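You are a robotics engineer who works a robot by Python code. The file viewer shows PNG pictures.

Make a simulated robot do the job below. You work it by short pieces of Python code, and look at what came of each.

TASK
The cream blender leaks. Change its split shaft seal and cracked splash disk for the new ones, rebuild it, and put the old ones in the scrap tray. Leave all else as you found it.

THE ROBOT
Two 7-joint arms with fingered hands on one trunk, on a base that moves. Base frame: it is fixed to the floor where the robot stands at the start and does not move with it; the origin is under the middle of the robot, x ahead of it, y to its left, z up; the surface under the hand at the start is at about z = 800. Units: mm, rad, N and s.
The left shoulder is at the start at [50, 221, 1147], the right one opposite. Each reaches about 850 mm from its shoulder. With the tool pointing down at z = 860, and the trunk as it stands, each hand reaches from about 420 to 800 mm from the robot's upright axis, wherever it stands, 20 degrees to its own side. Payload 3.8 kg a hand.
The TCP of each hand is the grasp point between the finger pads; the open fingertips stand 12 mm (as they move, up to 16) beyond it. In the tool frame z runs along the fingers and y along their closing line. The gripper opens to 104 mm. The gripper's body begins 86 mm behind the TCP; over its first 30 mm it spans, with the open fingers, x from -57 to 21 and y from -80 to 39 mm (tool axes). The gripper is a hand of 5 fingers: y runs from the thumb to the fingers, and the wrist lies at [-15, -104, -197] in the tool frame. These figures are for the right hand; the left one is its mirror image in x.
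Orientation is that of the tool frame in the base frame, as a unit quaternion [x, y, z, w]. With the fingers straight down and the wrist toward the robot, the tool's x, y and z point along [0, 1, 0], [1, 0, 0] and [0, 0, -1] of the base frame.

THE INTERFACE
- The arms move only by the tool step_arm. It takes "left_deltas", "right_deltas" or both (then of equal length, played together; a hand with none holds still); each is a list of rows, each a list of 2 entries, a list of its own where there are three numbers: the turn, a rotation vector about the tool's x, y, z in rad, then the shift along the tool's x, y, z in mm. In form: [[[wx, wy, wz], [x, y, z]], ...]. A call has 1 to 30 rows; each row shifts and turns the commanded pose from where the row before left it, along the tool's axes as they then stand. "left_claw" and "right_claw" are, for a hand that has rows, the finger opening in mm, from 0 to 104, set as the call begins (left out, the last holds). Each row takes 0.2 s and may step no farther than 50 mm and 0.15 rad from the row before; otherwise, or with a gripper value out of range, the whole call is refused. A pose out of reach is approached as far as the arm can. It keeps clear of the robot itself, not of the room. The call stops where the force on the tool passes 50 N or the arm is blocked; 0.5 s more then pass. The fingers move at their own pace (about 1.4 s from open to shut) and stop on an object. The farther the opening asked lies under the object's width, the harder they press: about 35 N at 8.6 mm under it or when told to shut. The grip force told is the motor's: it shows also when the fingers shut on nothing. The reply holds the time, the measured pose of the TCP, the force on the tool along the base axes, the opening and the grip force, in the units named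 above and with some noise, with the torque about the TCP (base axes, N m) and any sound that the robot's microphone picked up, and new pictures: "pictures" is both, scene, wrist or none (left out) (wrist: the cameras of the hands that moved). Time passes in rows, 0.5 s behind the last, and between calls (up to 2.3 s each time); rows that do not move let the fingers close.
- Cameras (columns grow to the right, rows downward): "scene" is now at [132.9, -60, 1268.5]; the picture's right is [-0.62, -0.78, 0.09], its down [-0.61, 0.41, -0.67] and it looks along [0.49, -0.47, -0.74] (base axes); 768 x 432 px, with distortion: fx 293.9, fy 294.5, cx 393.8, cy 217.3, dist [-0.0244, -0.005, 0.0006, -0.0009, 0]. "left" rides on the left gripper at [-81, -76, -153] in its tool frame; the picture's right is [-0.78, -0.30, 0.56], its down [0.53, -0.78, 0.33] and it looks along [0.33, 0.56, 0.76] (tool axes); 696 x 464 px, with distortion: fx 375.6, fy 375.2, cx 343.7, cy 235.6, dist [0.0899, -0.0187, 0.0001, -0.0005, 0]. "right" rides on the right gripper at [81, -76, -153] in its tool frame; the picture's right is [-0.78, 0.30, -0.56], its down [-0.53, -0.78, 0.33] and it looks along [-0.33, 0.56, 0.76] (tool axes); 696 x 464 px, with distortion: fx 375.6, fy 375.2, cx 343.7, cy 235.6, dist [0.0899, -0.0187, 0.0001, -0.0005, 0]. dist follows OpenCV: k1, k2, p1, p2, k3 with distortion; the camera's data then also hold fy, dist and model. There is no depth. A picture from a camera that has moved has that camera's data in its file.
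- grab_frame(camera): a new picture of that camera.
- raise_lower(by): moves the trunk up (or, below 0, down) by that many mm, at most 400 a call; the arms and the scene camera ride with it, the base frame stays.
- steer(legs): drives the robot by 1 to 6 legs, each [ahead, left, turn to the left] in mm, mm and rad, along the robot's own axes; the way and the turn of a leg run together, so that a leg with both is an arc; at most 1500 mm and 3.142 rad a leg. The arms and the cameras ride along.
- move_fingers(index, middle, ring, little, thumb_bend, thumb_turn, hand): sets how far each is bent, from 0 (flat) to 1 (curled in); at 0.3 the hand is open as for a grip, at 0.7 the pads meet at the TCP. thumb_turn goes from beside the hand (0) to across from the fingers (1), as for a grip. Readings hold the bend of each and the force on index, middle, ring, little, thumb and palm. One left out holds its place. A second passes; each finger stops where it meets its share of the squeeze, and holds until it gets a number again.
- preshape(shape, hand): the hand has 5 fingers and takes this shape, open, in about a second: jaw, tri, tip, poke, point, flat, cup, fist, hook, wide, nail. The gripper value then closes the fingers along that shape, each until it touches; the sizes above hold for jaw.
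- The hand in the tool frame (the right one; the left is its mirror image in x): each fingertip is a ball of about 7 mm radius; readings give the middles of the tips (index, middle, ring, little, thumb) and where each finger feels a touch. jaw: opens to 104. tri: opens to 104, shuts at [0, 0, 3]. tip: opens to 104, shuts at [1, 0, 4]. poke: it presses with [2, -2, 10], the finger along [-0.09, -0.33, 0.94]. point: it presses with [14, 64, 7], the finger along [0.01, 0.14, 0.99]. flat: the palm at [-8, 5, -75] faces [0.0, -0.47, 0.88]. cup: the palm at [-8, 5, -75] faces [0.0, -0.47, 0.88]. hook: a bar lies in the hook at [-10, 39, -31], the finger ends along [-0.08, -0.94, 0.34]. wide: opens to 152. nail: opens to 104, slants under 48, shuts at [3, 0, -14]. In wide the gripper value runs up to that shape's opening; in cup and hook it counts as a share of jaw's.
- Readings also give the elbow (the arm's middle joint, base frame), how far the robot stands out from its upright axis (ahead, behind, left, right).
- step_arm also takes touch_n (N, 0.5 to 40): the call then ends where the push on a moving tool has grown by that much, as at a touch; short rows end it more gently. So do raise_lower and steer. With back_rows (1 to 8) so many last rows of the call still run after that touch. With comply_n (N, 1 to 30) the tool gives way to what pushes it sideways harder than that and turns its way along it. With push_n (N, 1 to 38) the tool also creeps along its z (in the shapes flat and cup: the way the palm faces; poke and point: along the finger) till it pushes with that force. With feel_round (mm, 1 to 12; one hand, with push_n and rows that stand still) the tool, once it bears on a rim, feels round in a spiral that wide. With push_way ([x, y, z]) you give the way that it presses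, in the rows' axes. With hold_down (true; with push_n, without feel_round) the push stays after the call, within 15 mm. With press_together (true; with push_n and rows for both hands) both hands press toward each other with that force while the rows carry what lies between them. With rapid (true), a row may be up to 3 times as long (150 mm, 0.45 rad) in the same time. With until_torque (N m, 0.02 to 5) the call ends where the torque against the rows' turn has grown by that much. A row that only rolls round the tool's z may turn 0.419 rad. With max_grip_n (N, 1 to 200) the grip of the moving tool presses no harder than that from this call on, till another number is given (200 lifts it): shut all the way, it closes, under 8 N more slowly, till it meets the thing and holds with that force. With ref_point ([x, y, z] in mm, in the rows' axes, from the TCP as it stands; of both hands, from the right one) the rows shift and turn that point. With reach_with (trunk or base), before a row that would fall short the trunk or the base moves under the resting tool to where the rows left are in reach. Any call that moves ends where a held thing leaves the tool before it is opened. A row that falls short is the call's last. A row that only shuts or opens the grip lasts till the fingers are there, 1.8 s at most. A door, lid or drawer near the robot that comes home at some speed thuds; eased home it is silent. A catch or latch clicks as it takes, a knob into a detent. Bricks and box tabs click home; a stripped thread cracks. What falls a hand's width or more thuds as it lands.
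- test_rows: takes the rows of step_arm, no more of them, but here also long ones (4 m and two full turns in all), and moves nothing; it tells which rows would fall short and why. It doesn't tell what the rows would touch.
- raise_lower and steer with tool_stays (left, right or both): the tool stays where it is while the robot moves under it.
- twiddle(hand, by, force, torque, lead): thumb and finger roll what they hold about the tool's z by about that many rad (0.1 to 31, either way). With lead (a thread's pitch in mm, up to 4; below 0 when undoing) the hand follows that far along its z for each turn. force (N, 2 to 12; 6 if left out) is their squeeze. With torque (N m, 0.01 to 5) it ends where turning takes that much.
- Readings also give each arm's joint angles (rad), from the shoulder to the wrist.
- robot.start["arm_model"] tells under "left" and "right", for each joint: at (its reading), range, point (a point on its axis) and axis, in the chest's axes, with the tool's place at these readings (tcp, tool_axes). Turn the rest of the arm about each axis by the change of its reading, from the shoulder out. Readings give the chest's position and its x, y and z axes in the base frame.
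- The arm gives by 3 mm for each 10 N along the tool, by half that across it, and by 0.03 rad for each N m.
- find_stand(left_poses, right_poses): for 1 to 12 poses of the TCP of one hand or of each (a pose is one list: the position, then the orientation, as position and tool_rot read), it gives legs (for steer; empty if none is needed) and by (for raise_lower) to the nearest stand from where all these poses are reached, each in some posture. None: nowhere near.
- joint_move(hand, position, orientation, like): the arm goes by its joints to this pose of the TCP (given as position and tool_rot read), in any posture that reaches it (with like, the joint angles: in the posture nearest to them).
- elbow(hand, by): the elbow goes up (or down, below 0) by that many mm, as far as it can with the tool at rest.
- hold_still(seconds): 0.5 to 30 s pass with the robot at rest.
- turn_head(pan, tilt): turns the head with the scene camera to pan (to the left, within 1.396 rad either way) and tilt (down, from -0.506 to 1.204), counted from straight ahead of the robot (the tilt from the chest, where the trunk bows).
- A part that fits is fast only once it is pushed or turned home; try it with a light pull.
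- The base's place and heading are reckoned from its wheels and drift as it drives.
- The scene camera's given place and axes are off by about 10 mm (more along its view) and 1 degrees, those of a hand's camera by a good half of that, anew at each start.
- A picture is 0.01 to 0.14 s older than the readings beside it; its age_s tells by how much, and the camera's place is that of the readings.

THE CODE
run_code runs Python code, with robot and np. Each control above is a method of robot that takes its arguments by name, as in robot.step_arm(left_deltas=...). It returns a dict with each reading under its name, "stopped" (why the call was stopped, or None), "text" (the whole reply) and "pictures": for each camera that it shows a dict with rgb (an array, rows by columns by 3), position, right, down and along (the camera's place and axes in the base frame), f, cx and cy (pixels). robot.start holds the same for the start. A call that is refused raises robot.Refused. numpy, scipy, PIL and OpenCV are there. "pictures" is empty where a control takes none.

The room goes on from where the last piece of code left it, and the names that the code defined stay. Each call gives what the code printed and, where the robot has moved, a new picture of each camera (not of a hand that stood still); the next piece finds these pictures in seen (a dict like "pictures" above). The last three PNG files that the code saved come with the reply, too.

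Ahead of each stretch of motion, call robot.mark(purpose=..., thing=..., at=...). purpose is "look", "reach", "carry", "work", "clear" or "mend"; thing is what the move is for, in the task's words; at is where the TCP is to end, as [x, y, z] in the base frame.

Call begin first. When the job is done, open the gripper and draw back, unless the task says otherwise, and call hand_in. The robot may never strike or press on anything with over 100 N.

Request:
begin()

```text
The code runs in /workdir/runs/start0.
time_s: 0.0
left_position: [483.4, -26.7, 1009.1]
left_tool_rot: [0.707, 0.708, 0.001, 0.001]
left_wrist_force: [0.8, 0.1, 0.2]
left_torque: [0.0, 0.02, 0.01]
left_gripper_width: 103.7
left_gripper_force: 0.1
left_shape: jaw
left_bend: [0.3, 0.3, 0.3, 0.3, 0.3, 0.97]
left_finger forces: [0.0, 0.0, 0.0, 0.0, 0.1, 0.0]
left_fingertips: [[-6.1, 58.4, 2.4], [11.7, 59.3, 4.3], [27.5, 60.0, 0.0], [43.4, 57.4, -19.1], [-0.2, -58.7, 1.7]]
left_joint angles: [1.164, 0.154, -0.881, 1.909, 0.426, -2.007, 1.016]
left_elbow: [307.9, 242.9, 1009.5]
right_position: [384.2, -387.8, 957.6]
right_tool_rot: [0.707, 0.707, -0.001, -0.001]
right_wrist_force: [-0.3, 0.4, 0.6]
right_torque: [-0.02, 0.0, -0.02]
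right_gripper_width: 103.2
right_gripper_force: 0.1
right_shape: jaw
right_bend: [0.3, 0.3, 0.3, 0.3, 0.3, 0.97]
right_finger forces: [0.0, 0.0, 0.0, 0.0, 0.0, 0.0]
right_fingertips: [[6.6, 57.5, 3.0], [-11.0, 59.0, 4.7], [-28.2, 60.0, -0.5], [-43.1, 56.8, -19.1], [-0.4, -59.0, 1.8]]
right_joint angles: [0.614, 2.25, -0.74, 2.358, 1.525, -0.468, 0.597]
right_elbow: [-4.8, -459.3, 1306.2]
trunk travel left (down, up): [-225.0, 231.0]
robot x, y, heading: [-3.2, 3.8, -0.003]
stands out: [560.0, 317.0, 313.0, 534.0]
chest position: [10.9, -0.2, 1152.4]
chest axes: [[0.99, 0.0, -0.141], [0.0, 1.0, 0.0001], [0.141, -0.0001, 0.99]]
head pan, tilt: [-0.679, 0.721]
at 0 s; pictures: scene, right, left
```

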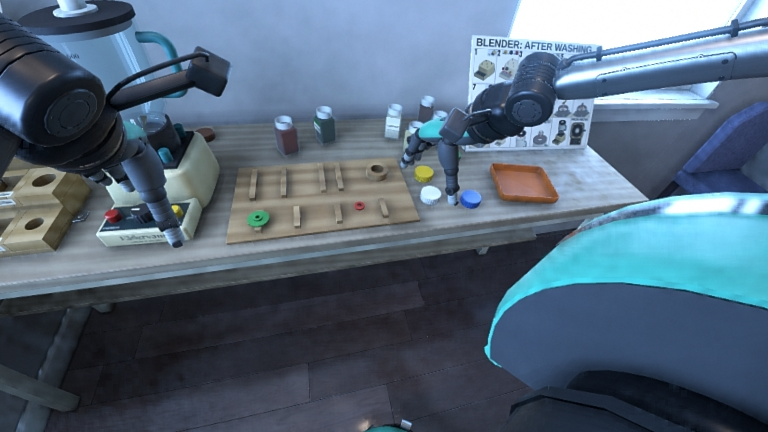

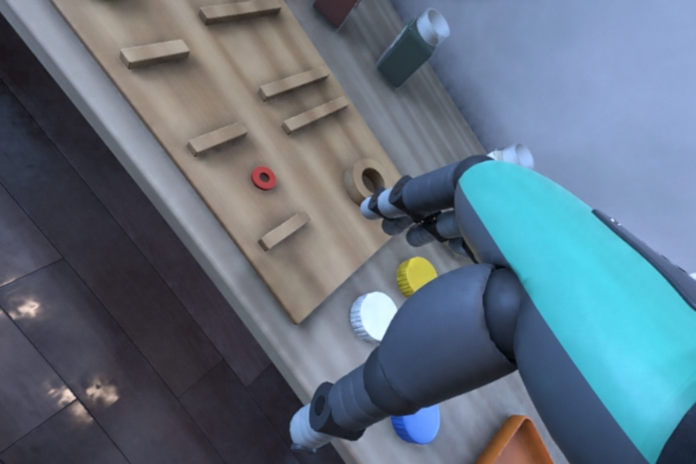

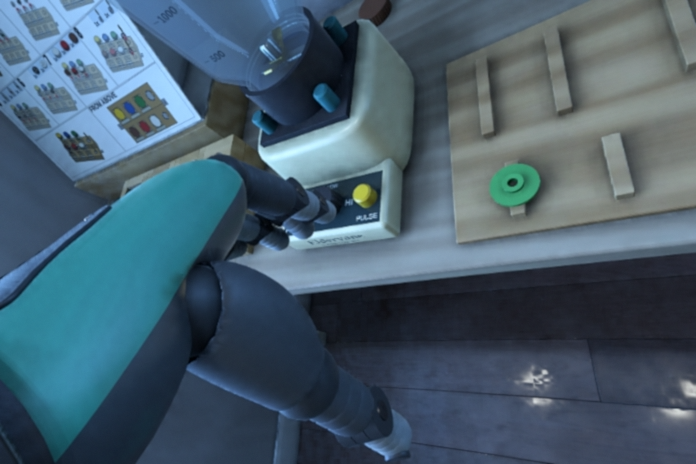

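```python
import json, cv2
from PIL import Image
print({k:v for k,v in robot.start.items() if k not in ('pictures','text')})
for k,p in robot.start['pictures'].items():
    print(k,{a:(b if a!='rgb' else b.shape) for a,b in p.items()})
def save(p,name,crop=None,s=2):
    im=p['rgb'] if isinstance(p,dict) else p
    if crop: im=im[crop[1]:crop[3],crop[0]:crop[2]]
    im=cv2.resize(im,None,fx=s,fy=s,interpolation=cv2.INTER_CUBIC)
    Image.fromarray(im).save(name)
P=robot.start['pictures']
save(P['scene'],'s0.png',s=2)
save(P['scene'],'s1.png',crop=(450,20,620,170),s=6)
```

```text
{'stopped': None, 'time_s': 0.0, 'left_position': [483.4, -26.7, 1009.1], 'left_tool_rot': [0.707, 0.708, 0.001, 0.001], 'left_wrist_force': [0.8, 0.1, 0.2], 'left_torque': [0.0, 0.02, 0.01], 'left_gripper_width': 103.7, 'left_gripper_force': 0.1, 'left_shape': 'jaw', 'left_bend': [0.3, 0.3, 0.3, 0.3, 0.3, 0.97], 'left_finger forces': [0.0, 0.0, 0.0, 0.0, 0.1, 0.0], 'left_fingertips': [[-6.1, 58.4, 2.4], [11.7, 59.3, 4.3], [27.5, 60.0, 0.0], [43.4, 57.4, -19.1], [-0.2, -58.7, 1.7]], 'left_joint angles': [1.164, 0.154, -0.881, 1.909, 0.426, -2.007, 1.016], 'left_elbow': [307.9, 242.9, 1009.5], 'right_position': [384.2, -387.8, 957.6], 'right_tool_rot': [0.707, 0.707, -0.001, -0.001], 'right_wrist_force': [-0.3, 0.4, 0.6], 'right_torque': [-0.02, 0.0, -0.02], 'right_gripper_width': 103.2, 'right_gripper_force': 0.1, 'right_shape': 'jaw', 'right_bend': [0.3, 0.3, 0.3, 0.3, 0.3, 0.97], 'right_finger forces': [0.0, 0.0, 0.0, 0.0, 0.0, 0.0], 'right_fingertips': [[6.6, 57.5, 3.0], [-11.0, 59.0, 4.7], [-28.2, 60.0, -0.5], [-43.1, 56.8, -19.1], [-0.4, -59.0, 1.8]], 'right_joint angles': [0.614, 2.25, -0.74, 2.358, 1.525, -0.468, 0.597], 'right_elbow': [-4.8, -459.3, 1306.2], 'trunk travel left (down, up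)': [-225.0, 231.0], 'robot x, y, heading': [-3.2, 3.8, -0.003], 'stands out': [560.0, 317.0, 313.0, 534.0], 'chest position': [10.9, -0.2, 1152.4], 'chest axes': [[0.99, 0.0, -0.141], [0.0, 1.0, 0.0001], [0.141, -0.0001, 0.99]], 'head pan, tilt': [-0.679, 0.721], 'arm_model': {'left': {'at': [1.16396, 0.15341, -0.88209, 1.90991, 0.42586, -2.00748, 1.01613], 'range': [[-1.15192, 2.96706], [-0.40143, 2.56563], [-2.56563, 2.56563], [0.03491, 2.51327], [-2.86234, 2.86234], [-2.00713, 2.00713], [-3.00197, 3.00197]], 'point': [[39.7, 152.2, 0.2], [39.7, 221.2, 0.2], [119.3, 234.6, -34.0], [315.4, 243.3, -98.0], [348.2, 159.2, -36.8], [356.5, -12.6, 105.1], [395.5, -12.6, 66.3]], 'axis': [[0.0, -1.0, 0.0001], [0.3954, 0.0001, 0.9185], [-0.9077, -0.1528, 0.3908], [-0.2161, -0.6282, -0.7475], [-0.0372, 0.7703, -0.6366], [-0.5998, -0.5267, -0.6023], [-0.7085, -0.0001, 0.7057]], 'slides': [False, False, False, False, False, False, False], 'tcp': [487.8, -27.6, -75.4], 'tool_axes': [[-0.0001, 1.0, 0.0], [0.99, 0.0001, 0.1412], [0.1412, 0.0, -0.99]]}, 'right': {'at': [0.6147, 2.24921, -0.7395, 2.35864, 1.52629, -0.46862, 0.59655], 'range': [[-1.15192, 2.96706], [-0.40143, 2.56563], [-2.56563, 2.56563], [0.03491, 2.51327], [-2.86234, 2.86234], [-2.00713, 2.00713], [-3.00197, 3.00197]], 'point': [[39.7, -152.0, 0.2], [39.7, -221.0, 0.3], [8.0, -289.2, 45.2], [-39.2, -460.8, 149.9], [66.3, -459.3, 122.2], [266.1, -402.8, 40.8], [305.0, -402.8, 2.0]], 'axis': [[0.0, -1.0, 0.0001], [-0.8168, 0.0, -0.5769], [-0.3621, -0.7785, 0.5127], [0.2187, 0.4637, 0.8586], [0.8958, 0.2535, -0.3651], [0.3963, -0.8274, 0.3978], [0.7083, -0.0001, -0.7059]], 'slides': [False, False, False, False, False, False, False], 'tcp': [397.3, -387.8, -139.8], 'tool_axes': [[0.0003, 1.0, 0.0002], [0.99, -0.0003, 0.1409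], [0.1409, 0.0001, -0.99]]}}}
scene {'position': array([ 132.9,  -60. , 1268.5]), 'right': array([-0.6215, -0.7784,  0.0885]), 'down': array([-0.6149,  0.4148, -0.6707]), 'along': array([ 0.4854, -0.4712, -0.7364]), 'f': 293.9, 'cx': 393.8, 'cy': 217.3, 'fy': 294.5, 'dist': array([-0.0244, -0.005 ,  0.0006, -0.0009,  0.    ]), 'model': 'radial', 'age_s': 0.027, 'rgb': (432, 768, 3)}
right {'position': array([ 308.4, -306.4, 1109.8]), 'right': array([ 0.2951, -0.7777,  0.5551]), 'down': array([-0.7786, -0.5325, -0.332 ]), 'along': array([ 0.5538, -0.3342, -0.7626]), 'f': 375.6, 'cx': 343.7, 'cy': 235.6, 'fy': 375.2, 'dist': array([ 0.0899, -0.0187,  0.0001, -0.0005,  0.    ]), 'model': 'radial', 'age_s': 0.017, 'rgb': (464, 696, 3)}
left {'position': array([ 407.7, -109.2, 1161.5]), 'right': array([-0.2941, -0.7765, -0.5572]), 'down': array([-0.7772,  0.5336, -0.3334]), 'along': array([ 0.5562,  0.3351, -0.7605]), 'f': 375.6, 'cx': 343.7, 'cy': 235.6, 'fy': 375.2, 'dist': array([ 0.0899, -0.0187,  0.0001, -0.0005,  0.    ]), 'model': 'radial', 'age_s': 0.021, 'rgb': (464, 696, 3)}
at 0 s; pictures: s0.png, s1.png
```

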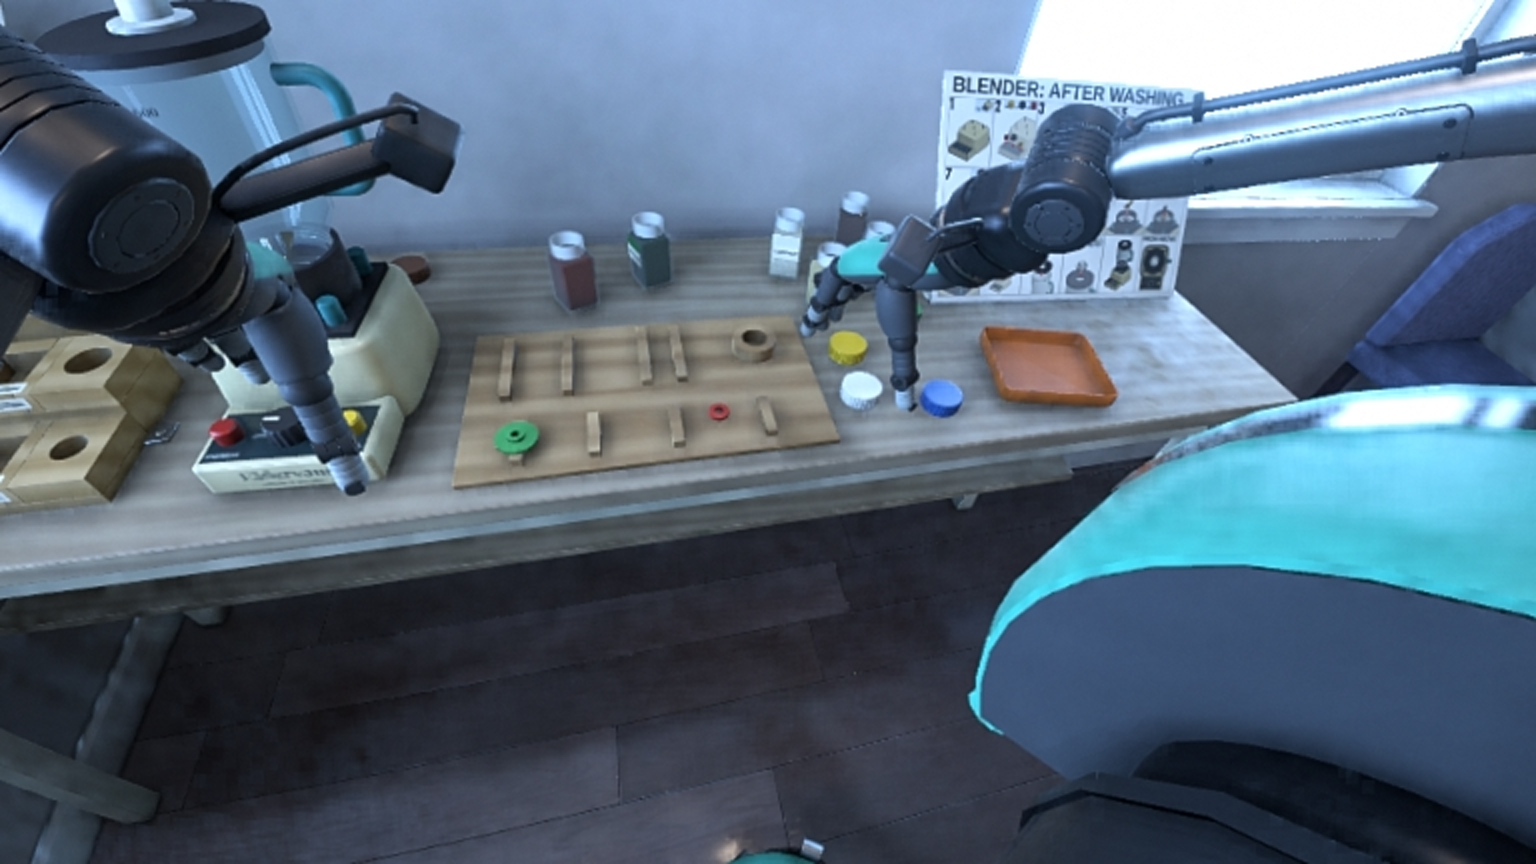

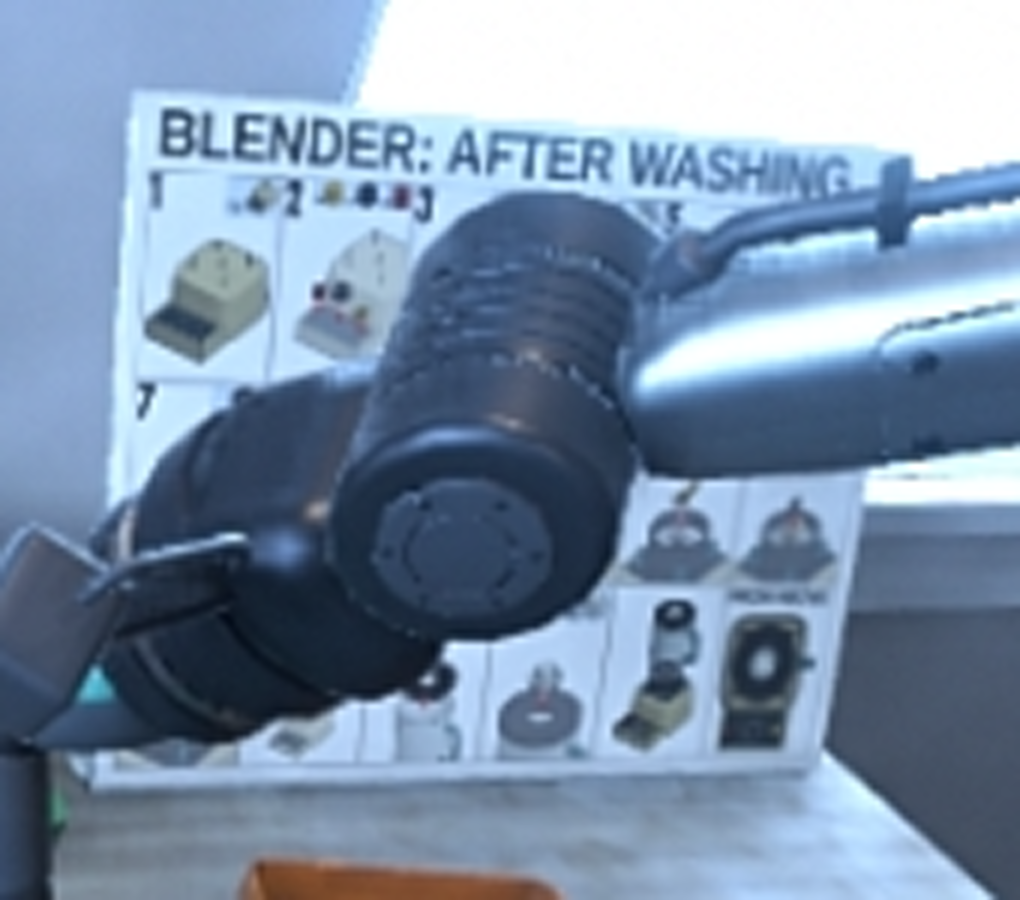

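```python
from scipy.spatial.transform import Rotation as Rot
def K(p): return np.array([[p['f'],0,p['cx']],[0,p['fy'],p['cy']],[0,0,1.]])
def Rc(p): return np.array([p['right'],p['down'],p['along']],float)
def ray(p,u,v):
    n=cv2.undistortPoints(np.array([[[u,v]]],float),K(p),np.array(p['dist'],float))[0,0]
    d=Rc(p).T@np.array([n[0],n[1],1.]); return np.array(p['position'],float),d/np.linalg.norm(d)
def onz(p,u,v,z):
    o,d=ray(p,u,v); return o+d*(z-o[2])/d[2]
def proj(p,X):
    X=np.atleast_2d(np.array(X,float)); c=(X-p['position'])@Rc(p).T
    uv,_=cv2.projectPoints(c,np.zeros(3),np.zeros(3),K(p),np.array(p['dist'],float)); return uv[:,0,:].squeeze()
def tri(*obs):
    A=np.zeros((3,3));b=np.zeros(3);L=[]
    for p,u,v in obs:
        o,d=ray(p,u,v);M=np.eye(3)-np.outer(d,d);A+=M;b+=M@o;L.append((M,o))
    X=np.linalg.solve(A,b); return X.round(1),[round(float(np.linalg.norm(M@(X-o))),1) for M,o in L]
P0=robot.start['pictures']
np.set_printoptions(precision=2,suppress=True,linewidth=160)
print('seal',tri((P0['scene'],359.5,205.5),(P0['right'],263.5,177.5)))
print('disk',tri((P0['scene'],258,217),(P0['left'],513,182)))
print('board corner',tri((P0['scene'],227,243),(P0['left'],456,242)))
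print('board corner',tri((P0['scene'],420,220),(P0['right'],298,322)))
print('yellow btn',tri((P0['scene'],176,208),(P0['left'],365,193)))
for n,(u,v) in dict(tray=(524,184),sheetL=(462,152),sheetR=(587,148),tblc=(648,200)).items(): print(n,onz(P0['scene'],u,v,800))
robot.mark(purpose='look',thing='cream blender',at=robot.start['left_position'])
r=robot.turn_head(pan=0.1,tilt=0.55)
S1=r['pictures']['scene']
save(S1,'s0.png',s=2)
```

```text
seal (array([ 558.5, -344.2,  756. ]), [8.5, 8.5])
disk (array([ 623. , -136.4,  776.3]), [6.4, 6.4])
board corner (array([606.2, -56.9, 758.1]), [3.2, 3.2])
board corner (array([ 456.6, -466.7,  710.9]), [1.7, 1.7])
yellow btn (array([696.7,  -2.5, 814.8]), [0.7, 0.7])
tray [ 342.98 -713.57  800.  ]
sheetL [ 527.75 -675.91  800.  ]
sheetR [  329.98 -1048.29   800.  ]
tblc [ 111.23 -960.86  800.  ]
at 2 s; pictures: scene, s0.png
```

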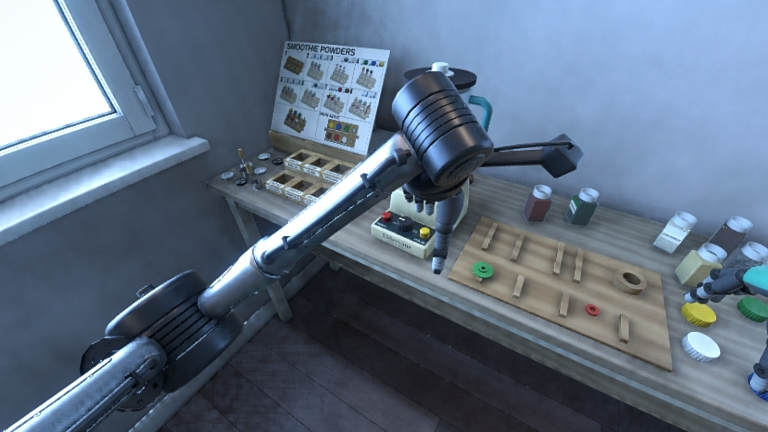

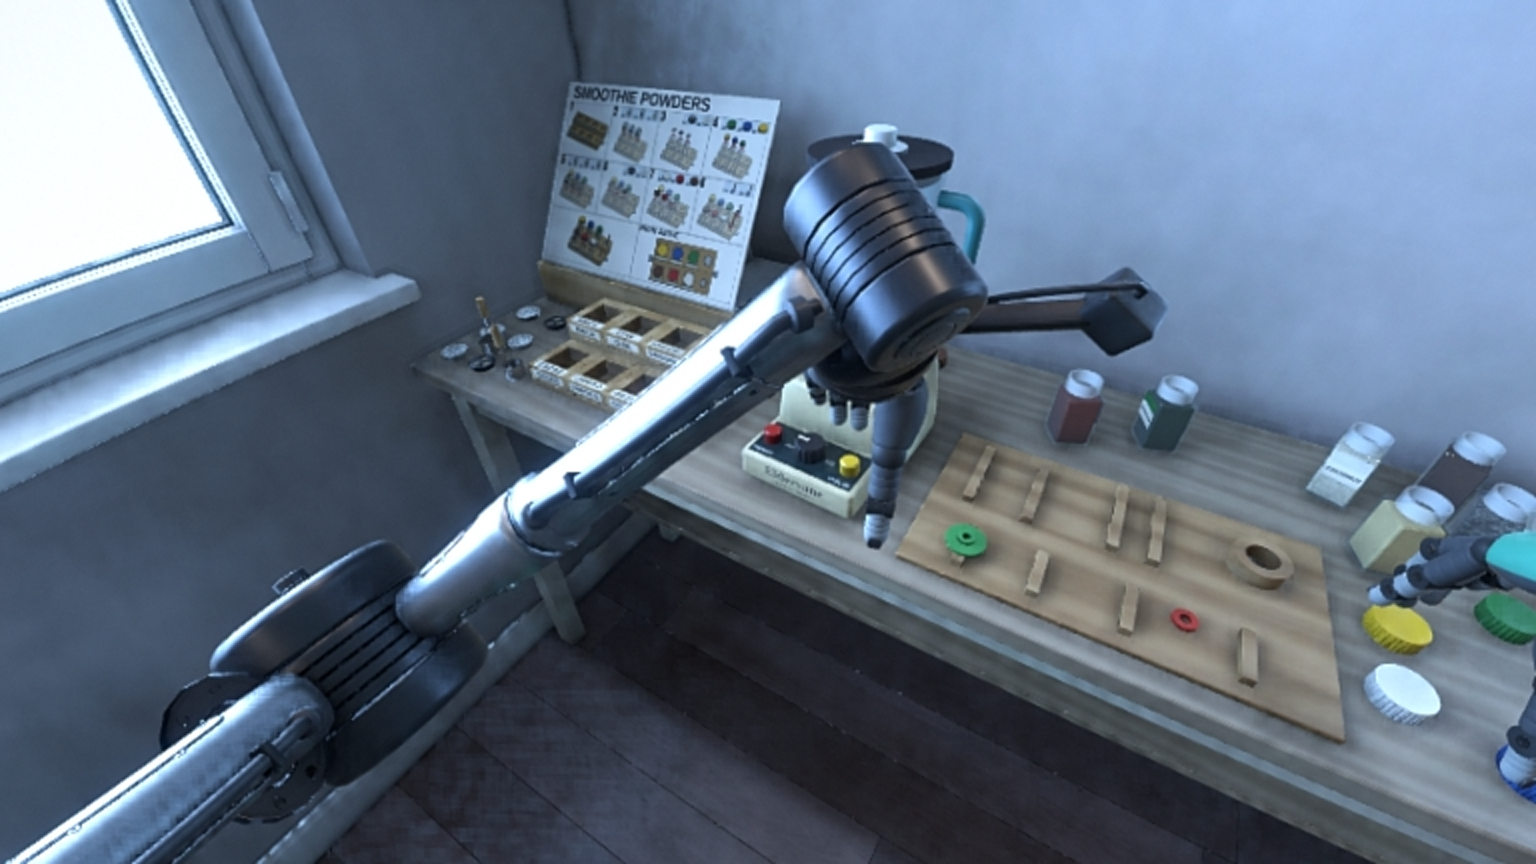

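```python
def pose(r,h): return np.array(r[h+'_position'],float),Rot.from_quat(r[h+'_tool_rot'])
def tips(r,h):
    p,R=pose(r,h); return p+R.apply(np.array(r[h+'_fingertips'],float))
def overlay(p,pts,name,s=2,crop=None,col=(255,0,0)):
    im=p['rgb']; x0,y0=(crop[0],crop[1]) if crop else (0,0)
    if crop: im=im[crop[1]:crop[3],crop[0]:crop[2]]
    im=cv2.resize(im,None,fx=s,fy=s,interpolation=cv2.INTER_CUBIC).copy()
    if len(pts):
      for uv in np.atleast_2d(proj(p,pts)):
        if np.all(np.abs(uv)<5000): cv2.circle(im,(int(round((uv[0]-x0+.5)*s-.5)),int(round((uv[1]-y0+.5)*s-.5))),2,col,-1)
    if name: Image.fromarray(im).save(name)
    return im
st=robot.start
overlay(P0['scene'],np.vstack([tips(st,'left'),tips(st,'right')]),'a.png',s=3,crop=(60,100,560,280))
overlay(P0['right'],tips(st,'right'),'b.png',s=2)
overlay(P0['left'],tips(st,'left'),'c.png',s=2)
for z in (760,780,800):
    print(z,[onz(P0['scene'],u,v,z).round() for u,v in [(227,243),(420,220),(397,158),(239,168)]],onz(P0['left'],456,242,z).round(),onz(P0['left'],446,62,z).round(),onz(P0['right'],298,322,z).round())
```

```text
760 [array([606., -54., 760.]), array([ 427., -432.,  760.]), array([ 643., -537.,  760.]), array([ 830., -157.,  760.])] [604. -60. 760.] [ 847. -169.  760.] [ 440. -446.  760.]
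780 [array([587., -54., 780.]), array([ 415., -417.,  780.]), array([ 623., -519.,  780.]), array([ 803., -154.,  780.])] [594. -63. 780.] [ 825. -166.  780.] [ 432. -438.  780.]
800 [array([569., -54., 800.]), array([ 404., -402.,  800.]), array([ 603., -500.,  800.]), array([ 775., -150.,  800.])] [585. -65. 800.] [ 803. -163.  800.] [ 425. -430.  800.]
at 2 s; pictures: a.png, b.png, c.png
```

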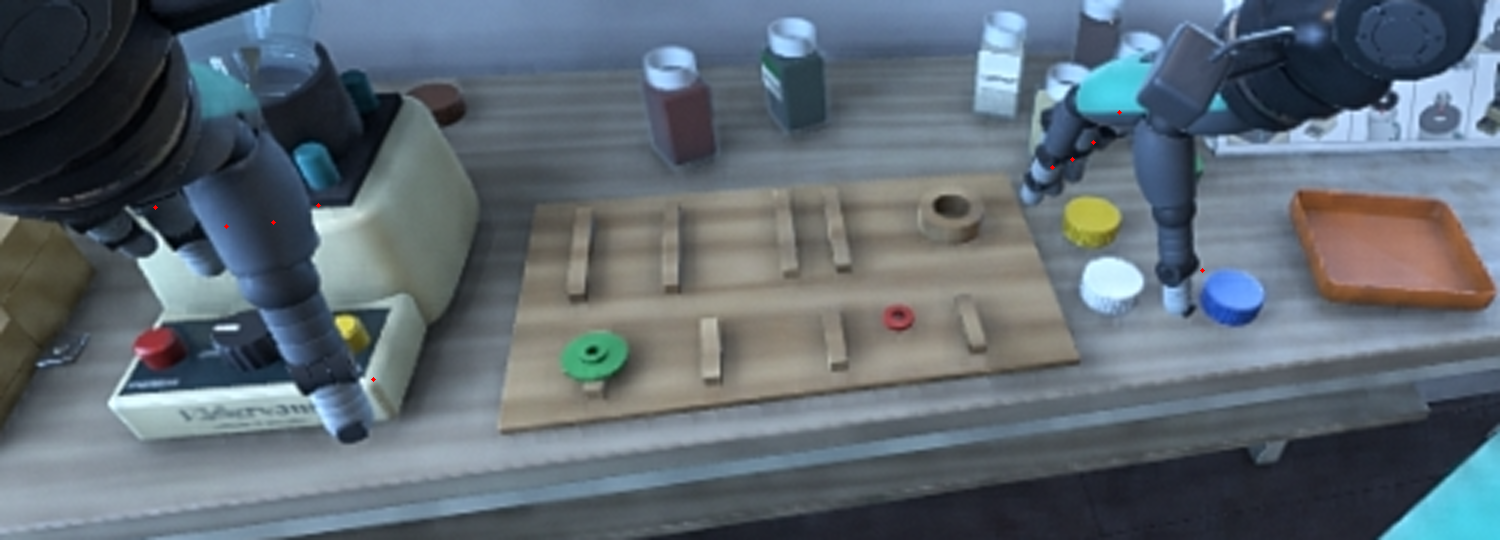

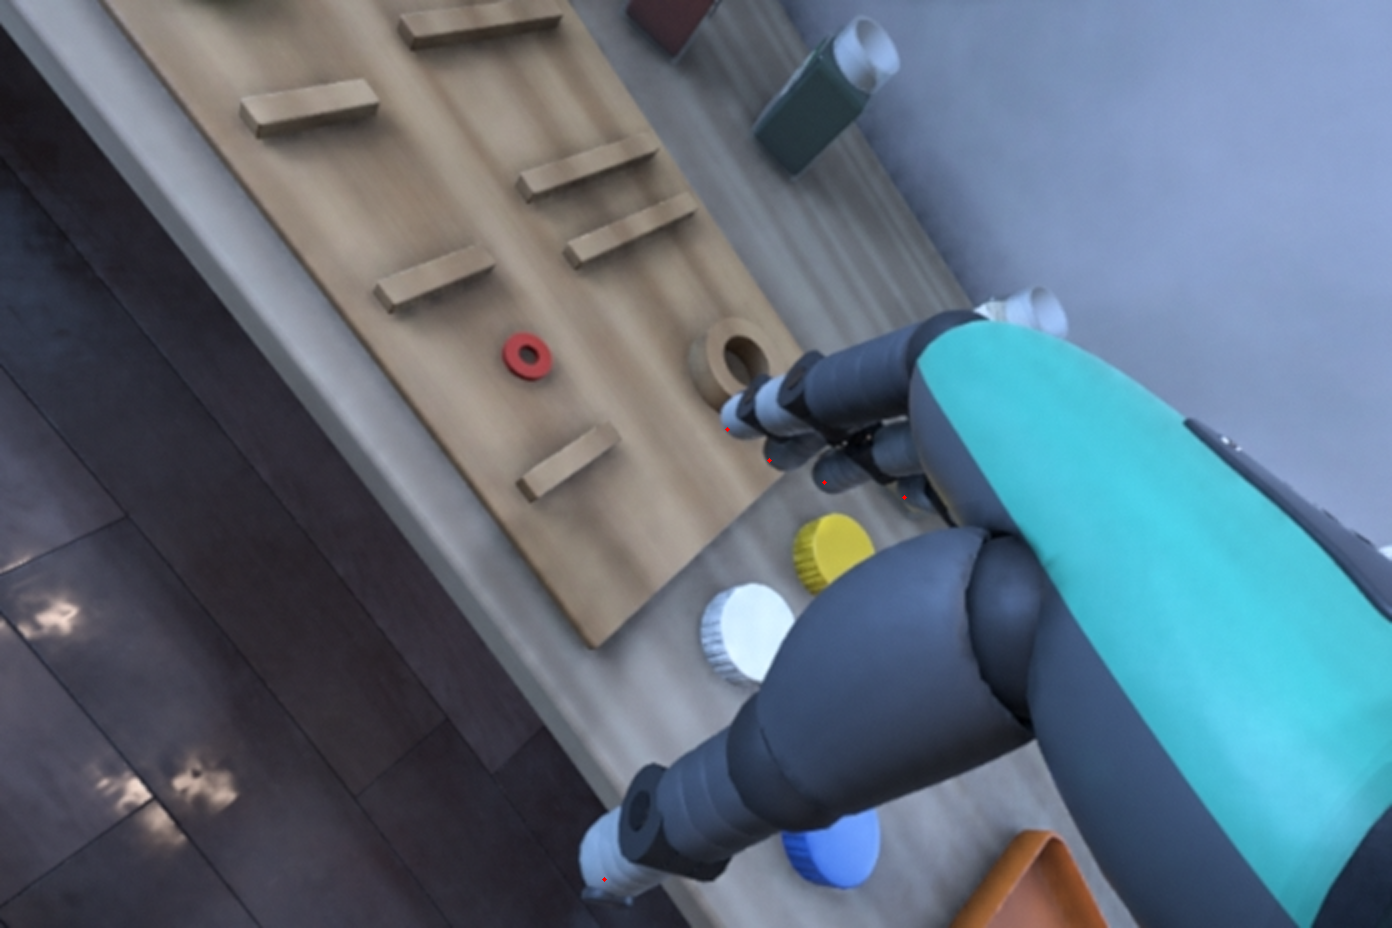

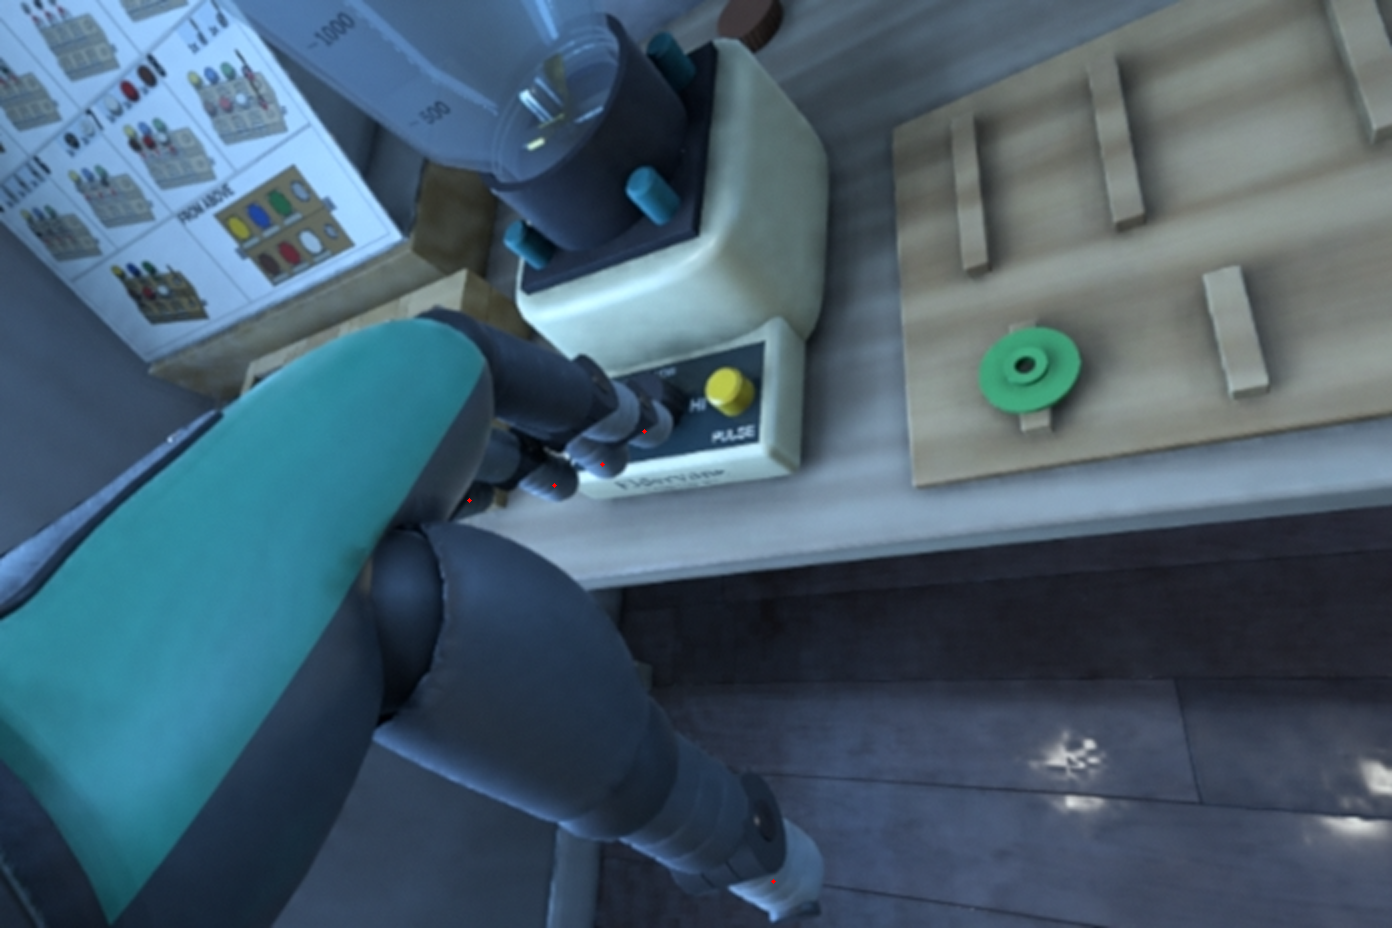

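```python
from scipy.optimize import least_squares
CAL={'scene':np.zeros(6),'left':np.zeros(6),'right':np.zeros(6)}
def cal(p,cam,c=None):
    c=CAL[cam] if c is None else c
    q=dict(p); R=Rc(p).T
    u,s,vt=np.linalg.svd(R); R=u@vt
    q['position']=np.array(p['position'],float)+R@c[:3]
    R2=R@Rot.from_rotvec(c[3:]).as_matrix()
    q['right'],q['down'],q['along']=R2.T
    return q
OBS=[]  # (pic,cam,name or xyz,u,v,sigma)
def ob(p,cam,d,sig=1.0):
    for n,(u,v) in d.items(): OBS.append((p,cam,n,u,v,sig))
def obk(p,cam,X,u,v,sig=2.0): OBS.append((p,cam,np.array(X,float),u,v,sig))
ZP={}
def bundle(verbose=True):
    names=sorted({o[2] for o in OBS if isinstance(o[2],str)})
    names=[n for n in names if sum(1 for o in OBS if isinstance(o[2],str) and o[2]==n)>1]
    X0=[]
    for n in names:
        X0.append(tri(*[(cal(o[0],o[1]),o[3],o[4]) for o in OBS if isinstance(o[2],str) and o[2]==n])[0])
    cams=['scene','left','right']
    x0=np.concatenate([CAL[c] for c in cams]+X0)
    def f(x):
        C={c:x[6*i:6*i+6] for i,c in enumerate(cams)}; X={n:x[18+3*i:21+3*i] for i,n in enumerate(names)}
        res=[];cache={}
        for p,c,n,u,v,s in OBS:
            if isinstance(n,str):
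                if n not in X: continue
                Y=X[n]
            else: Y=n
            if id(p) not in cache: cache[id(p)]=cal(p,c,C[c])
            res+=list((proj(cache[id(p)],Y)-[u,v])/s)
        for c in cams:
            k=1 if c=='scene' else .55
            res+=list(C[c]/(k*np.array([10,10,15,.02,.02,.02])))
        for n,(z,s) in ZP.items():
            if n in X: res.append((X[n][2]-z)/s)
        return np.array(res)
    sol=least_squares(f,x0,x_scale=np.concatenate([np.tile([1,1,1,.002,.002,.002],3),np.ones(3*len(names))]),loss='soft_l1',f_scale=2)
    x=sol.x
    for i,c in enumerate(cams): CAL[c]=x[6*i:6*i+6].copy()
    PT={n:x[18+3*i:21+3*i] for i,n in enumerate(names)}
    if verbose:
        for c in cams: print(c,CAL[c][:3],np.degrees(CAL[c][3:]))
        print('rms',np.sqrt(np.mean(sol.fun**2)),'max',np.abs(sol.fun).max())
        for n in names: print(n,PT[n].round(1))
    return PT
tr,tl=tips(st,'right'),tips(st,'left')
obk(P0['scene'],'scene',tr[4],452.3,199.5,1.5);obk(P0['scene'],'scene',tr[0],404.5,163.5,1.5);obk(P0['scene'],'scene',tl[4],175.5,240,2)
obk(P0['right'],'right',tr[0],371,208,3);obk(P0['right'],'right',tr[4],306,431,4);obk(P0['right'],'right',tr[2],418,235,3)
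obk(P0['left'],'left',tl[0],325,212,3);obk(P0['left'],'left',tl[4],391,438,4);obk(P0['left'],'left',tl[2],277,239,3)
ob(P0['scene'],'scene',dict(seal=(359.2,205.3),disk=(257,216.7),bFL=(226.5,243),bFR=(419.3,219.7),bBL=(238.5,167.7),ybtn=(175.7,208.5),ring=(376.5,168.3),wcap=(430.3,192.5),ycap=(423.6,171.5),gjar=(323.5,108.5)))
ob(S1,'scene',dict(seal=(592,309.3),disk=(483,267.8),bFL=(448,277.5),bFR=(671.5,370),bBL=(481,216.3),ybtn=(424.8,230.5),ring=(632.5,277.8),wcap=(701.5,345),ycap=(699,313),gjar=(589.5,192.5)))
ob(P0['right'],'right',dict(seal=(264,177.3),bFR=(297,322),ring=(371,177.5),gjar=(436,24)))
ob(P0['left'],'left',dict(disk=(512.3,182),bFL=(456.5,242),bBL=(446,63.5),ybtn=(363.5,192.5)))
PT=bundle()
c0=cal(P0['scene'],'scene')
zt=PT['bFL'][2]-5
for n,(u,v) in dict(tray=(524,184),sheetL=(463,151.5),sheetR=(587,148),tblc=(648,200),tblb=(588,147)).items(): print(n,onz(c0,u,v,zt))
```

```text
scene [ 12.74 -12.53  -2.26] [ 0.46 -0.21 -0.34]
left [-2.78  1.65  0.59] [0.07 0.56 0.03]
right [-1.85  2.71  1.19] [-0.27 -0.47 -0.42]
rms 0.4267148452868657 max 1.2736547520144756
bBL [ 797.8 -163.2  800.4]
bFL [581.3 -66.5 801.8]
bFR [ 416.8 -425.8  803.4]
disk [ 594.9 -138.3  822.8]
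gjar [ 809.2 -413.2  886.4]
ring [ 585.4 -429.5  832.6]
seal [ 523.3 -336.9  806.8]
wcap [ 461.1 -499.   811.7]
ybtn [660.3 -15.8 857.7]
ycap [ 528.1 -537.7  812. ]
tray [ 357.86 -755.47  796.84]
sheetL [ 550.75 -720.43  796.84]
sheetR [  347.78 -1107.99   796.84]
tblc [  118.54 -1015.14   796.84]
tblb [  348.87 -1117.51   796.84]
at 2 s; pictures: none, as the robot has not moved
```

```python
from scipy.spatial.transform import Slerp
last=robot.start
def upd(r):
    global last
    last=r; return r
last=r
CAMT={'right':(np.array([81,-76,-153.]),np.array([[-0.78,0.30,-0.56],[-0.53,-0.78,0.33],[-0.33,0.56,0.76]])),}
for h in ('left','right'):
    p,R=pose(st,h); CAMT[h]=(R.inv().apply(P0[h]['position']-p),R.inv().apply(Rc(P0[h])))
    print(CAMT[h])
def vcam(h,p,R):
    q={k:P0[h][k] for k in ('f','fy','cx','cy','dist')}
    q['position']=p+R.apply(CAMT[h][0]); q['right'],q['down'],q['along']=R.apply(CAMT[h][1]); return cal(q,h)
def rows_to(p0,R0,wps,step=40,rstep=0.12,ease=True):
    """wps: list of (p,R); evenly spaced rows along the polyline"""
    rows=[];pc,Rcur=np.array(p0,float),R0
    for p,R in wps:
        p=np.array(p,float); R=Rcur if R is None else R
        rv=(Rcur.inv()*R).as_rotvec(); d=p-pc
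        n=max(1,int(np.ceil(max(np.linalg.norm(d)/step,np.linalg.norm(rv)/rstep))))
        Rs,ps=Rcur,pc
        for i in range(1,n+1):
            pn=ps+d*i/n; Rn=Rs*Rot.from_rotvec(rv*i/n)
            rows.append([list(map(float,(Rcur.inv()*Rn).as_rotvec())),list(map(float,Rcur.inv().apply(pn-pc)))])
            pc,Rcur=pn,Rn
    return rows
# sheet corners
A=np.array([551,-720,797.]);B=np.array([348,-1108,797.]);e=(B-A)/np.linalg.norm(B-A)
nrm=np.array([-e[1],e[0],0]); print(e,nrm)
for lean in (0,.15,.3):
    n=nrm*np.cos(lean)-np.array([0,0,1])*np.sin(lean)
    out=[]
    for uv in ((472,35),(601,46)):
        o,d=ray(c0,*uv); out.append(o+d*((A-o)@n)/(d@n))
    print(lean,out,np.linalg.norm(out[0]-out[1]))
```

```text
(array([ -82.39,  -75.39, -152.61]), array([[-0.78, -0.3 ,  0.56],
       [ 0.53, -0.78,  0.33],
       [ 0.33,  0.55,  0.76]]))
(array([  81.4 ,  -76.23, -151.98]), array([[-0.78,  0.29, -0.56],
       [-0.53, -0.78,  0.33],
       [-0.33,  0.56,  0.76]]))
[-0.46 -0.89  0.  ] [ 0.89 -0.46  0.  ]
0 [array([ 579.91, -664.74, 1101.78]), array([ 420.3 , -969.82, 1097.1 ])] 344.33974809828993
0.15 [array([ 609.5 , -703.72, 1090.04]), array([  439.04, -1027.97,  1085.25])] 366.3510218606705
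0.3 [array([ 638.12, -741.44, 1078.68]), array([  457.13, -1084.11,  1073.8 ])] 387.5638759549682
at 2 s; pictures: none, as the robot has not moved
```

```python
from scipy.optimize import minimize
SC=np.array([A,B+[5,10,0],[457,-1084,1075],[640,-741,1078]],float)
g=np.array([(1-s)*((1-t)*SC[0]+t*SC[1])+s*((1-t)*SC[3]+t*SC[2]) for s in np.linspace(0,1,5) for t in np.linspace(0,1,6)])
mask=np.full((464,696),255,np.uint8)
cv2.fillPoly(mask,[np.array([(358,205),(400,175),(480,152),(560,178),(695,275),(695,463),(286,463),(288,420),(365,345),(395,300),(440,268)])],0)
mask[0]=0;mask[-1]=0;mask[:,0]=0;mask[:,-1]=0
from scipy.ndimage import distance_transform_edt,map_coordinates
sd=np.pad(mask,400)>0; sd=distance_transform_edt(sd)-distance_transform_edt(~sd)
p0,R0=pose(last,'right')
def cost(x):
    p=x[:3]*100;R=Rot.from_rotvec(x[3:])*R0
    c=vcam('right',p,R)
    z=(g-c['position'])@c['along']
    if z.min()<50: return 1e4-z.min()
    uv=proj(c,g); d=map_coordinates(sd,[np.clip(uv[:,1]+400,0,1263),np.clip(uv[:,0]+400,0,1495)],order=1)
    uv=uv.reshape(5,6,2); du=np.linalg.norm(np.diff(uv,axis=1),axis=2); dv=np.linalg.norm(np.diff(uv,axis=0),axis=2)
    return np.sum(np.maximum(0,12-d)**2)*.05-min(du.min(),dv.min()*1.1)-0.3*du.mean()+6*np.linalg.norm(x[3:])**2+max(0,940-p[2])
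best=[]
for k in range(12):
    rs=np.random.RandomState(k)
    x0=np.r_[np.array([250,-850,1030])/100+rs.randn(3)*.4,rs.randn(3)*.3+[-.3,-.5,-.5]]
    s=minimize(cost,x0,method='Nelder-Mead',options=dict(maxfev=1200)); best.append((s.fun,s.x))
best.sort(key=lambda a:a[0])
for f_,x in best[:5]:
    R=Rot.from_rotvec(x[3:])*R0;c=vcam('right',x[:3]*100,R);print(round(f_,1),x[:3]*100,x[3:],proj(c,SC).round().tolist(),c['position'])
x=best[0][1];pL,RL=x[:3]*100,Rot.from_rotvec(x[3:])*R0
print(RL.as_matrix())
t=robot.test_rows(right_deltas=rows_to(p0,R0,[(pL,RL)]));print(t['text'] if 'text' in t else t)
```

```text
-92.6 [ 359.66 -894.93 1220.02] [-0.57 -0.21  0.35] [[9.0, 55.0], [31.0, 449.0], [293.0, 384.0], [277.0, 12.0]] [ 223.92 -787.66 1290.65]
-83.7 [ 274.73 -916.06 1181.51] [-0.33 -0.36  0.16] [[32.0, 127.0], [162.0, 453.0], [366.0, 318.0], [245.0, 10.0]] [ 139.18 -814.8  1260.83]
-82.5 [ 246.28 -927.18 1159.48] [-0.17 -0.46  0.  ] [[15.0, 175.0], [222.0, 453.0], [382.0, 279.0], [192.0, 10.0]] [ 113.5 -826.7 1244.3]
-82.1 [ 249.23 -923.71 1152.57] [-0.21 -0.43  0.08] [[40.0, 155.0], [213.0, 452.0], [391.0, 289.0], [228.0, 10.0]] [ 112.46 -826.81 1235.19]
-65.7 [ 294.04 -766.95 1155.16] [-0.33 -0.36 -0.38] [[11.0, 211.0], [277.0, 408.0], [405.0, 272.0], [200.0, 12.0]] [ 218.45 -617.08 1237.31]
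[[-0.26  0.92  0.28]
 [ 0.79  0.37 -0.49]
 [-0.56  0.1  -0.83]]
right hand would fall short: row 13, 14, 15 (row 13: the arm is stretched; short by 4.0 mm and 0.0 rad; no clear posture reaches the last pose from here; it does with the base 0.0 mm ahead and -100.0 to the left and the trunk moved by 150.0; with reach_with the robot looks for a place from which the rows are in reach)
right fingertips at the last pose, as now bent (base frame): [[412.0, -870.0, 1220.0], [418.0, -884.0, 1229.0], [421.0, -895.0, 1241.0], [418.0, -898.0, 1265.0], [306.0, -918.0, 1212.0]]
at 2 s; pictures: scene
```

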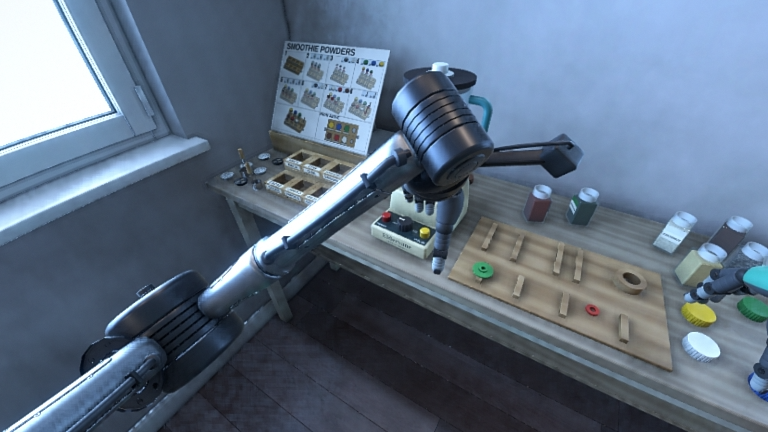

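```python
AM=robot.start['arm_model']
def chest(r): return np.array(r['chest position'],float),np.array(r['chest axes'],float).T
def fk(h,q,ch=None,links=False):
    m=AM[h];R=np.eye(3);t=np.zeros(3);pts=[];axs=[]
    for i in range(7):
        a=np.array(m['axis'][i]);a=a/np.linalg.norm(a);pt=np.array(m['point'][i])
        pts.append(R@pt+t);axs.append(R@a)
        th=q[i]-m['at'][i];Kx=np.array([[0,-a[2],a[1]],[a[2],0,-a[0]],[-a[1],a[0],0]])
        Ri=np.eye(3)+np.sin(th)*Kx+(1-np.cos(th))*Kx@Kx
        t=R@(pt-Ri@pt)+t;R=R@Ri
    p=R@np.array(m['tcp'])+t;Rt=R@np.array(m['tool_axes']).T
    cp,cR=chest(last) if ch is None else ch
    if links: return cR@p+cp,cR@Rt,np.array(pts)@cR.T+cp,np.array(axs)@cR.T
    return cR@p+cp,cR@Rt
def ik(h,p,R,q0,ch=None,it=60,margin=0.05):
    q=np.array(q0,float);rg=np.array(AM[h]['range']);Rm=R.as_matrix()
    for k in range(it):
        pc,Rcur,pts,axs=fk(h,q,ch,True)
        e=np.r_[(p-pc)/300,Rot.from_matrix(Rm@Rcur.T).as_rotvec()]
        if np.linalg.norm(e)<5e-4: break
        J=np.vstack([np.cross(axs,pc-pts).T/300,axs.T])
        act=np.ones(7,bool)
        for _ in range(3):
            Ja=J*act;dq=Ja.T@np.linalg.solve(Ja@Ja.T+1e-3*np.eye(6),e)
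            bad=((q+dq<rg[:,0]+margin)&(dq<0))|((q+dq>rg[:,1]-margin)&(dq>0))
            if not (bad&act).any(): break
            act&=~bad
        q=np.clip(q+dq*min(1,.3/max(1e-9,np.abs(dq).max())),rg[:,0]+margin,rg[:,1]-margin)
    return q,np.linalg.norm(e[:3])*300,np.linalg.norm(e[3:])
for h in ('left','right'): print(fk(h,last[h+'_joint angles'],links=True)[0],fk(h,last[h+'_joint angles'],links=True)[2])
sh=np.array([50,-221,1147.])
def cost2(x):
    p=x[:3]*100;R=Rot.from_rotvec(x[3:])*R0
    w=p+R.apply([-15,-104,-197])
    return cost(x)+max(0,np.linalg.norm(w-sh)-590)*1.0
best=[]
for k in range(10):
    rs=np.random.RandomState(k)
    x0=np.r_[np.array([300,-850,1150])/100+rs.randn(3)*.4,rs.randn(3)*.25+[-.4,-.4,0]]
    s=minimize(cost2,x0,method='Nelder-Mead',options=dict(maxfev=1500)); best.append((s.fun,s.x))
best.sort(key=lambda a:a[0])
for f_,x in best[:6]:
    R=Rot.from_rotvec(x[3:])*R0;c=vcam('right',x[:3]*100,R);print(round(f_,1),x[:3]*100,x[3:],proj(c,SC).round().tolist(),c['position'],ik('right',x[:3]*100,R,last['right_joint angles']))
```

```text
[ 483.68  -27.4  1009.05] [[  50.23  152.   1147.02]
 [  50.23  221.   1147.02]
 [ 124.21  234.45 1101.95]
 [ 309.33  243.3  1010.97]
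 [ 350.6   159.28 1066.94]
 [ 379.17  -12.44 1206.28]
 [ 412.3   -12.42 1162.36]]
[ 384.5  -388.64  957.85] [[  50.23 -152.2  1146.99]
 [  50.25 -221.2  1147.08]
 [  25.2  -289.36 1196.06]
 [  -6.75 -460.89 1306.48]
 [  93.76 -459.54 1264.1 ]
 [ 280.06 -403.33 1155.16]
 [ 313.1  -403.41 1111.26]]
-90.6 [ 420.24 -804.87 1162.16] [-0.84  0.01  0.43] [[79.0, 12.0], [10.0, 417.0], [278.0, 449.0], [388.0, 70.0]] [ 295.8  -677.43 1218.7 ] (array([ 0.37,  1.76,  0.09,  0.97,  1.65, -1.07, -1.35]), np.float64(0.016783787859663415), np.float64(4.5052474669739985e-05))
-89.0 [ 365.04 -837.33 1179.11] [-0.77 -0.19  0.32] [[12.0, 15.0], [11.0, 441.0], [295.0, 400.0], [327.0, 29.0]] [ 233.01 -712.68 1223.3 ] (array([ 1.15,  1.7 , -0.45,  0.88,  1.69, -1.13, -1.46]), np.float64(0.1175782435483791), np.float64(0.0001817801473655257))
-87.8 [ 345.56 -839.34 1185.17] [-0.74 -0.24  0.32] [[11.0, 36.0], [17.0, 452.0], [298.0, 395.0], [313.0, 38.0]] [ 208.98 -719.22 1228.03] (array([ 1.34,  1.71, -0.56,  0.85,  1.71, -1.19, -1.51]), np.float64(0.018261694640499117), np.float64(3.715956962670735e-05))
-77.8 [ 282.3  -843.66 1174.28] [-0.48 -0.33  0.05] [[12.0, 116.0], [166.0, 442.0], [364.0, 326.0], [258.0, 11.0]] [ 162.41 -715.29 1238.08] (array([ 1.27,  1.92, -0.79,  0.85,  2.13, -1.11, -1.3 ]), np.float64(0.003984366415525458), np.float64(9.058091616201428e-06))
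-76.7 [ 239.75 -852.5  1115.84] [-0.3  -0.52 -0.1 ] [[11.0, 173.0], [245.0, 451.0], [402.0, 281.0], [220.0, 11.0]] [ 114.73 -728.7  1178.83] (array([ 1.75,  1.99, -1.24,  0.85,  2.29, -1.09, -1.31]), np.float64(0.0059182481565699325), np.float64(1.0486765196025933e-05))
-76.7 [ 262.99 -847.13 1161.05] [-0.42 -0.39  0.  ] [[11.0, 135.0], [190.0, 444.0], [375.0, 311.0], [244.0, 11.0]] [ 141.86 -720.05 1225.09] (array([ 1.41,  1.94, -0.93,  0.85,  2.19, -1.11, -1.3 ]), np.float64(0.004039610464174017), np.float64(8.82182081118627e-06))
at 2 s; pictures: none, as the robot has not moved
```

```python
KEYS=['position','wrist_force','torque','gripper_width','gripper_force']
def show(r,h,extra=()):
    print('t',r['time_s'],'stopped:',r['stopped'],'|',' '.join(f"{k}={r.get(h+'_'+k)}" for k in KEYS+list(extra)))
    for l in r['text'].split('\n'):
        if any(w in l.lower() for w in ('sound','heard','click','thud','short','crack','note','felt','rolled','slip')): print('   >',l)
def go(h,wps,step=40,rstep=0.12,tail=0,test=True,**kw):
    p,R=pose(last,h)
    rows=rows_to(p,R,wps,step,rstep)+[[[0,0,0],[0,0,0]]]*tail
    assert len(rows)<=30,len(rows)
    if 'claw' in kw: kw[h+'_claw']=kw.pop('claw')
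    if test:
        t=robot.test_rows(**{h+'_deltas':rows})
        if 'would fall short' in t['text']: print(t['text']); raise RuntimeError('short')
    r=upd(robot.step_arm(**{h+'_deltas':rows},**kw)); show(r,h); return r
x=best[0][1];pL,RL=x[:3]*100,Rot.from_rotvec(x[3:])*R0
robot.mark(purpose='look',thing='blender assembly sheet',at=list(pL))
r=go('right',[(pL,RL)],step=45,tail=1,pictures='wrist')
SH=robot.grab_frame(camera='right')['pictures']['right']
print(r['text'])
save(np.ascontiguousarray(np.rot90(SH['rgb'])),'a.png',s=2)
```

```text
t 4.3 stopped: None | position=[421.0, -804.8, 1165.7] wrist_force=[0.3, 0.4, -0.6] torque=[0.01, -0.02, 0.02] gripper_width=103.7 gripper_force=0.0
time_s: 4.3
left_position: [483.5, -26.6, 1008.7]
left_tool_rot: [0.707, 0.708, 0.001, 0.001]
left_wrist_force: [-0.9, 0.1, 0.4]
left_torque: [-0.01, 0.01, -0.01]
left_gripper_width: 103.7
left_gripper_force: 0.1
left_shape: jaw
left_bend: [0.3, 0.3, 0.3, 0.3, 0.3, 0.97]
left_finger forces: [0.0, 0.1, 0.0, 0.0, 0.0, 0.1]
left_fingertips: [[-6.1, 58.4, 2.4], [11.7, 59.3, 4.3], [27.5, 60.0, 0.0], [43.4, 57.4, -19.1], [-0.2, -58.7, 1.7]]
left_joint angles: [1.162, 0.154, -0.883, 1.909, 0.426, -2.005, 1.016]
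left_elbow: [306.8, 243.5, 1011.3]
right_position: [421.0, -804.8, 1165.7]
right_tool_rot: [0.485, 0.776, -0.29, 0.28]
right_wrist_force: [0.3, 0.4, -0.6]
right_torque: [0.01, -0.02, 0.02]
right_gripper_width: 103.7
right_gripper_force: 0.0
right_shape: jaw
right_bend: [0.3, 0.3, 0.3, 0.3, 0.3, 0.97]
right_finger forces: [0.1, 0.0, 0.0, 0.0, 0.0, 0.1]
right_fingertips: [[6.6, 57.5, 3.0], [-11.0, 59.0, 4.7], [-28.2, 60.0, -0.5], [-43.1, 56.8, -19.1], [-0.4, -59.0, 1.8]]
right_joint angles: [0.33, 1.854, -0.037, 0.955, 1.838, -1.0, -1.375]
right_elbow: [66.5, -501.6, 1234.6]
right joints allow a turn about the tool's z of: [0.524, -0.524]
trunk travel left (down, up): [-225.0, 231.0]
robot x, y, heading: [-3.2, 3.8, -0.003]
stands out: [560.0, 317.0, 313.0, 840.0]
chest position: [10.5, -0.0, 1152.9]
chest axes: [[0.9901, -0.0001, -0.1403], [0.0001, 1.0, -0.0001], [0.1403, 0.0, 0.9901]]
head pan, tilt: [0.099, 0.55]
at 4 s; pictures: scene, right, a.png
```

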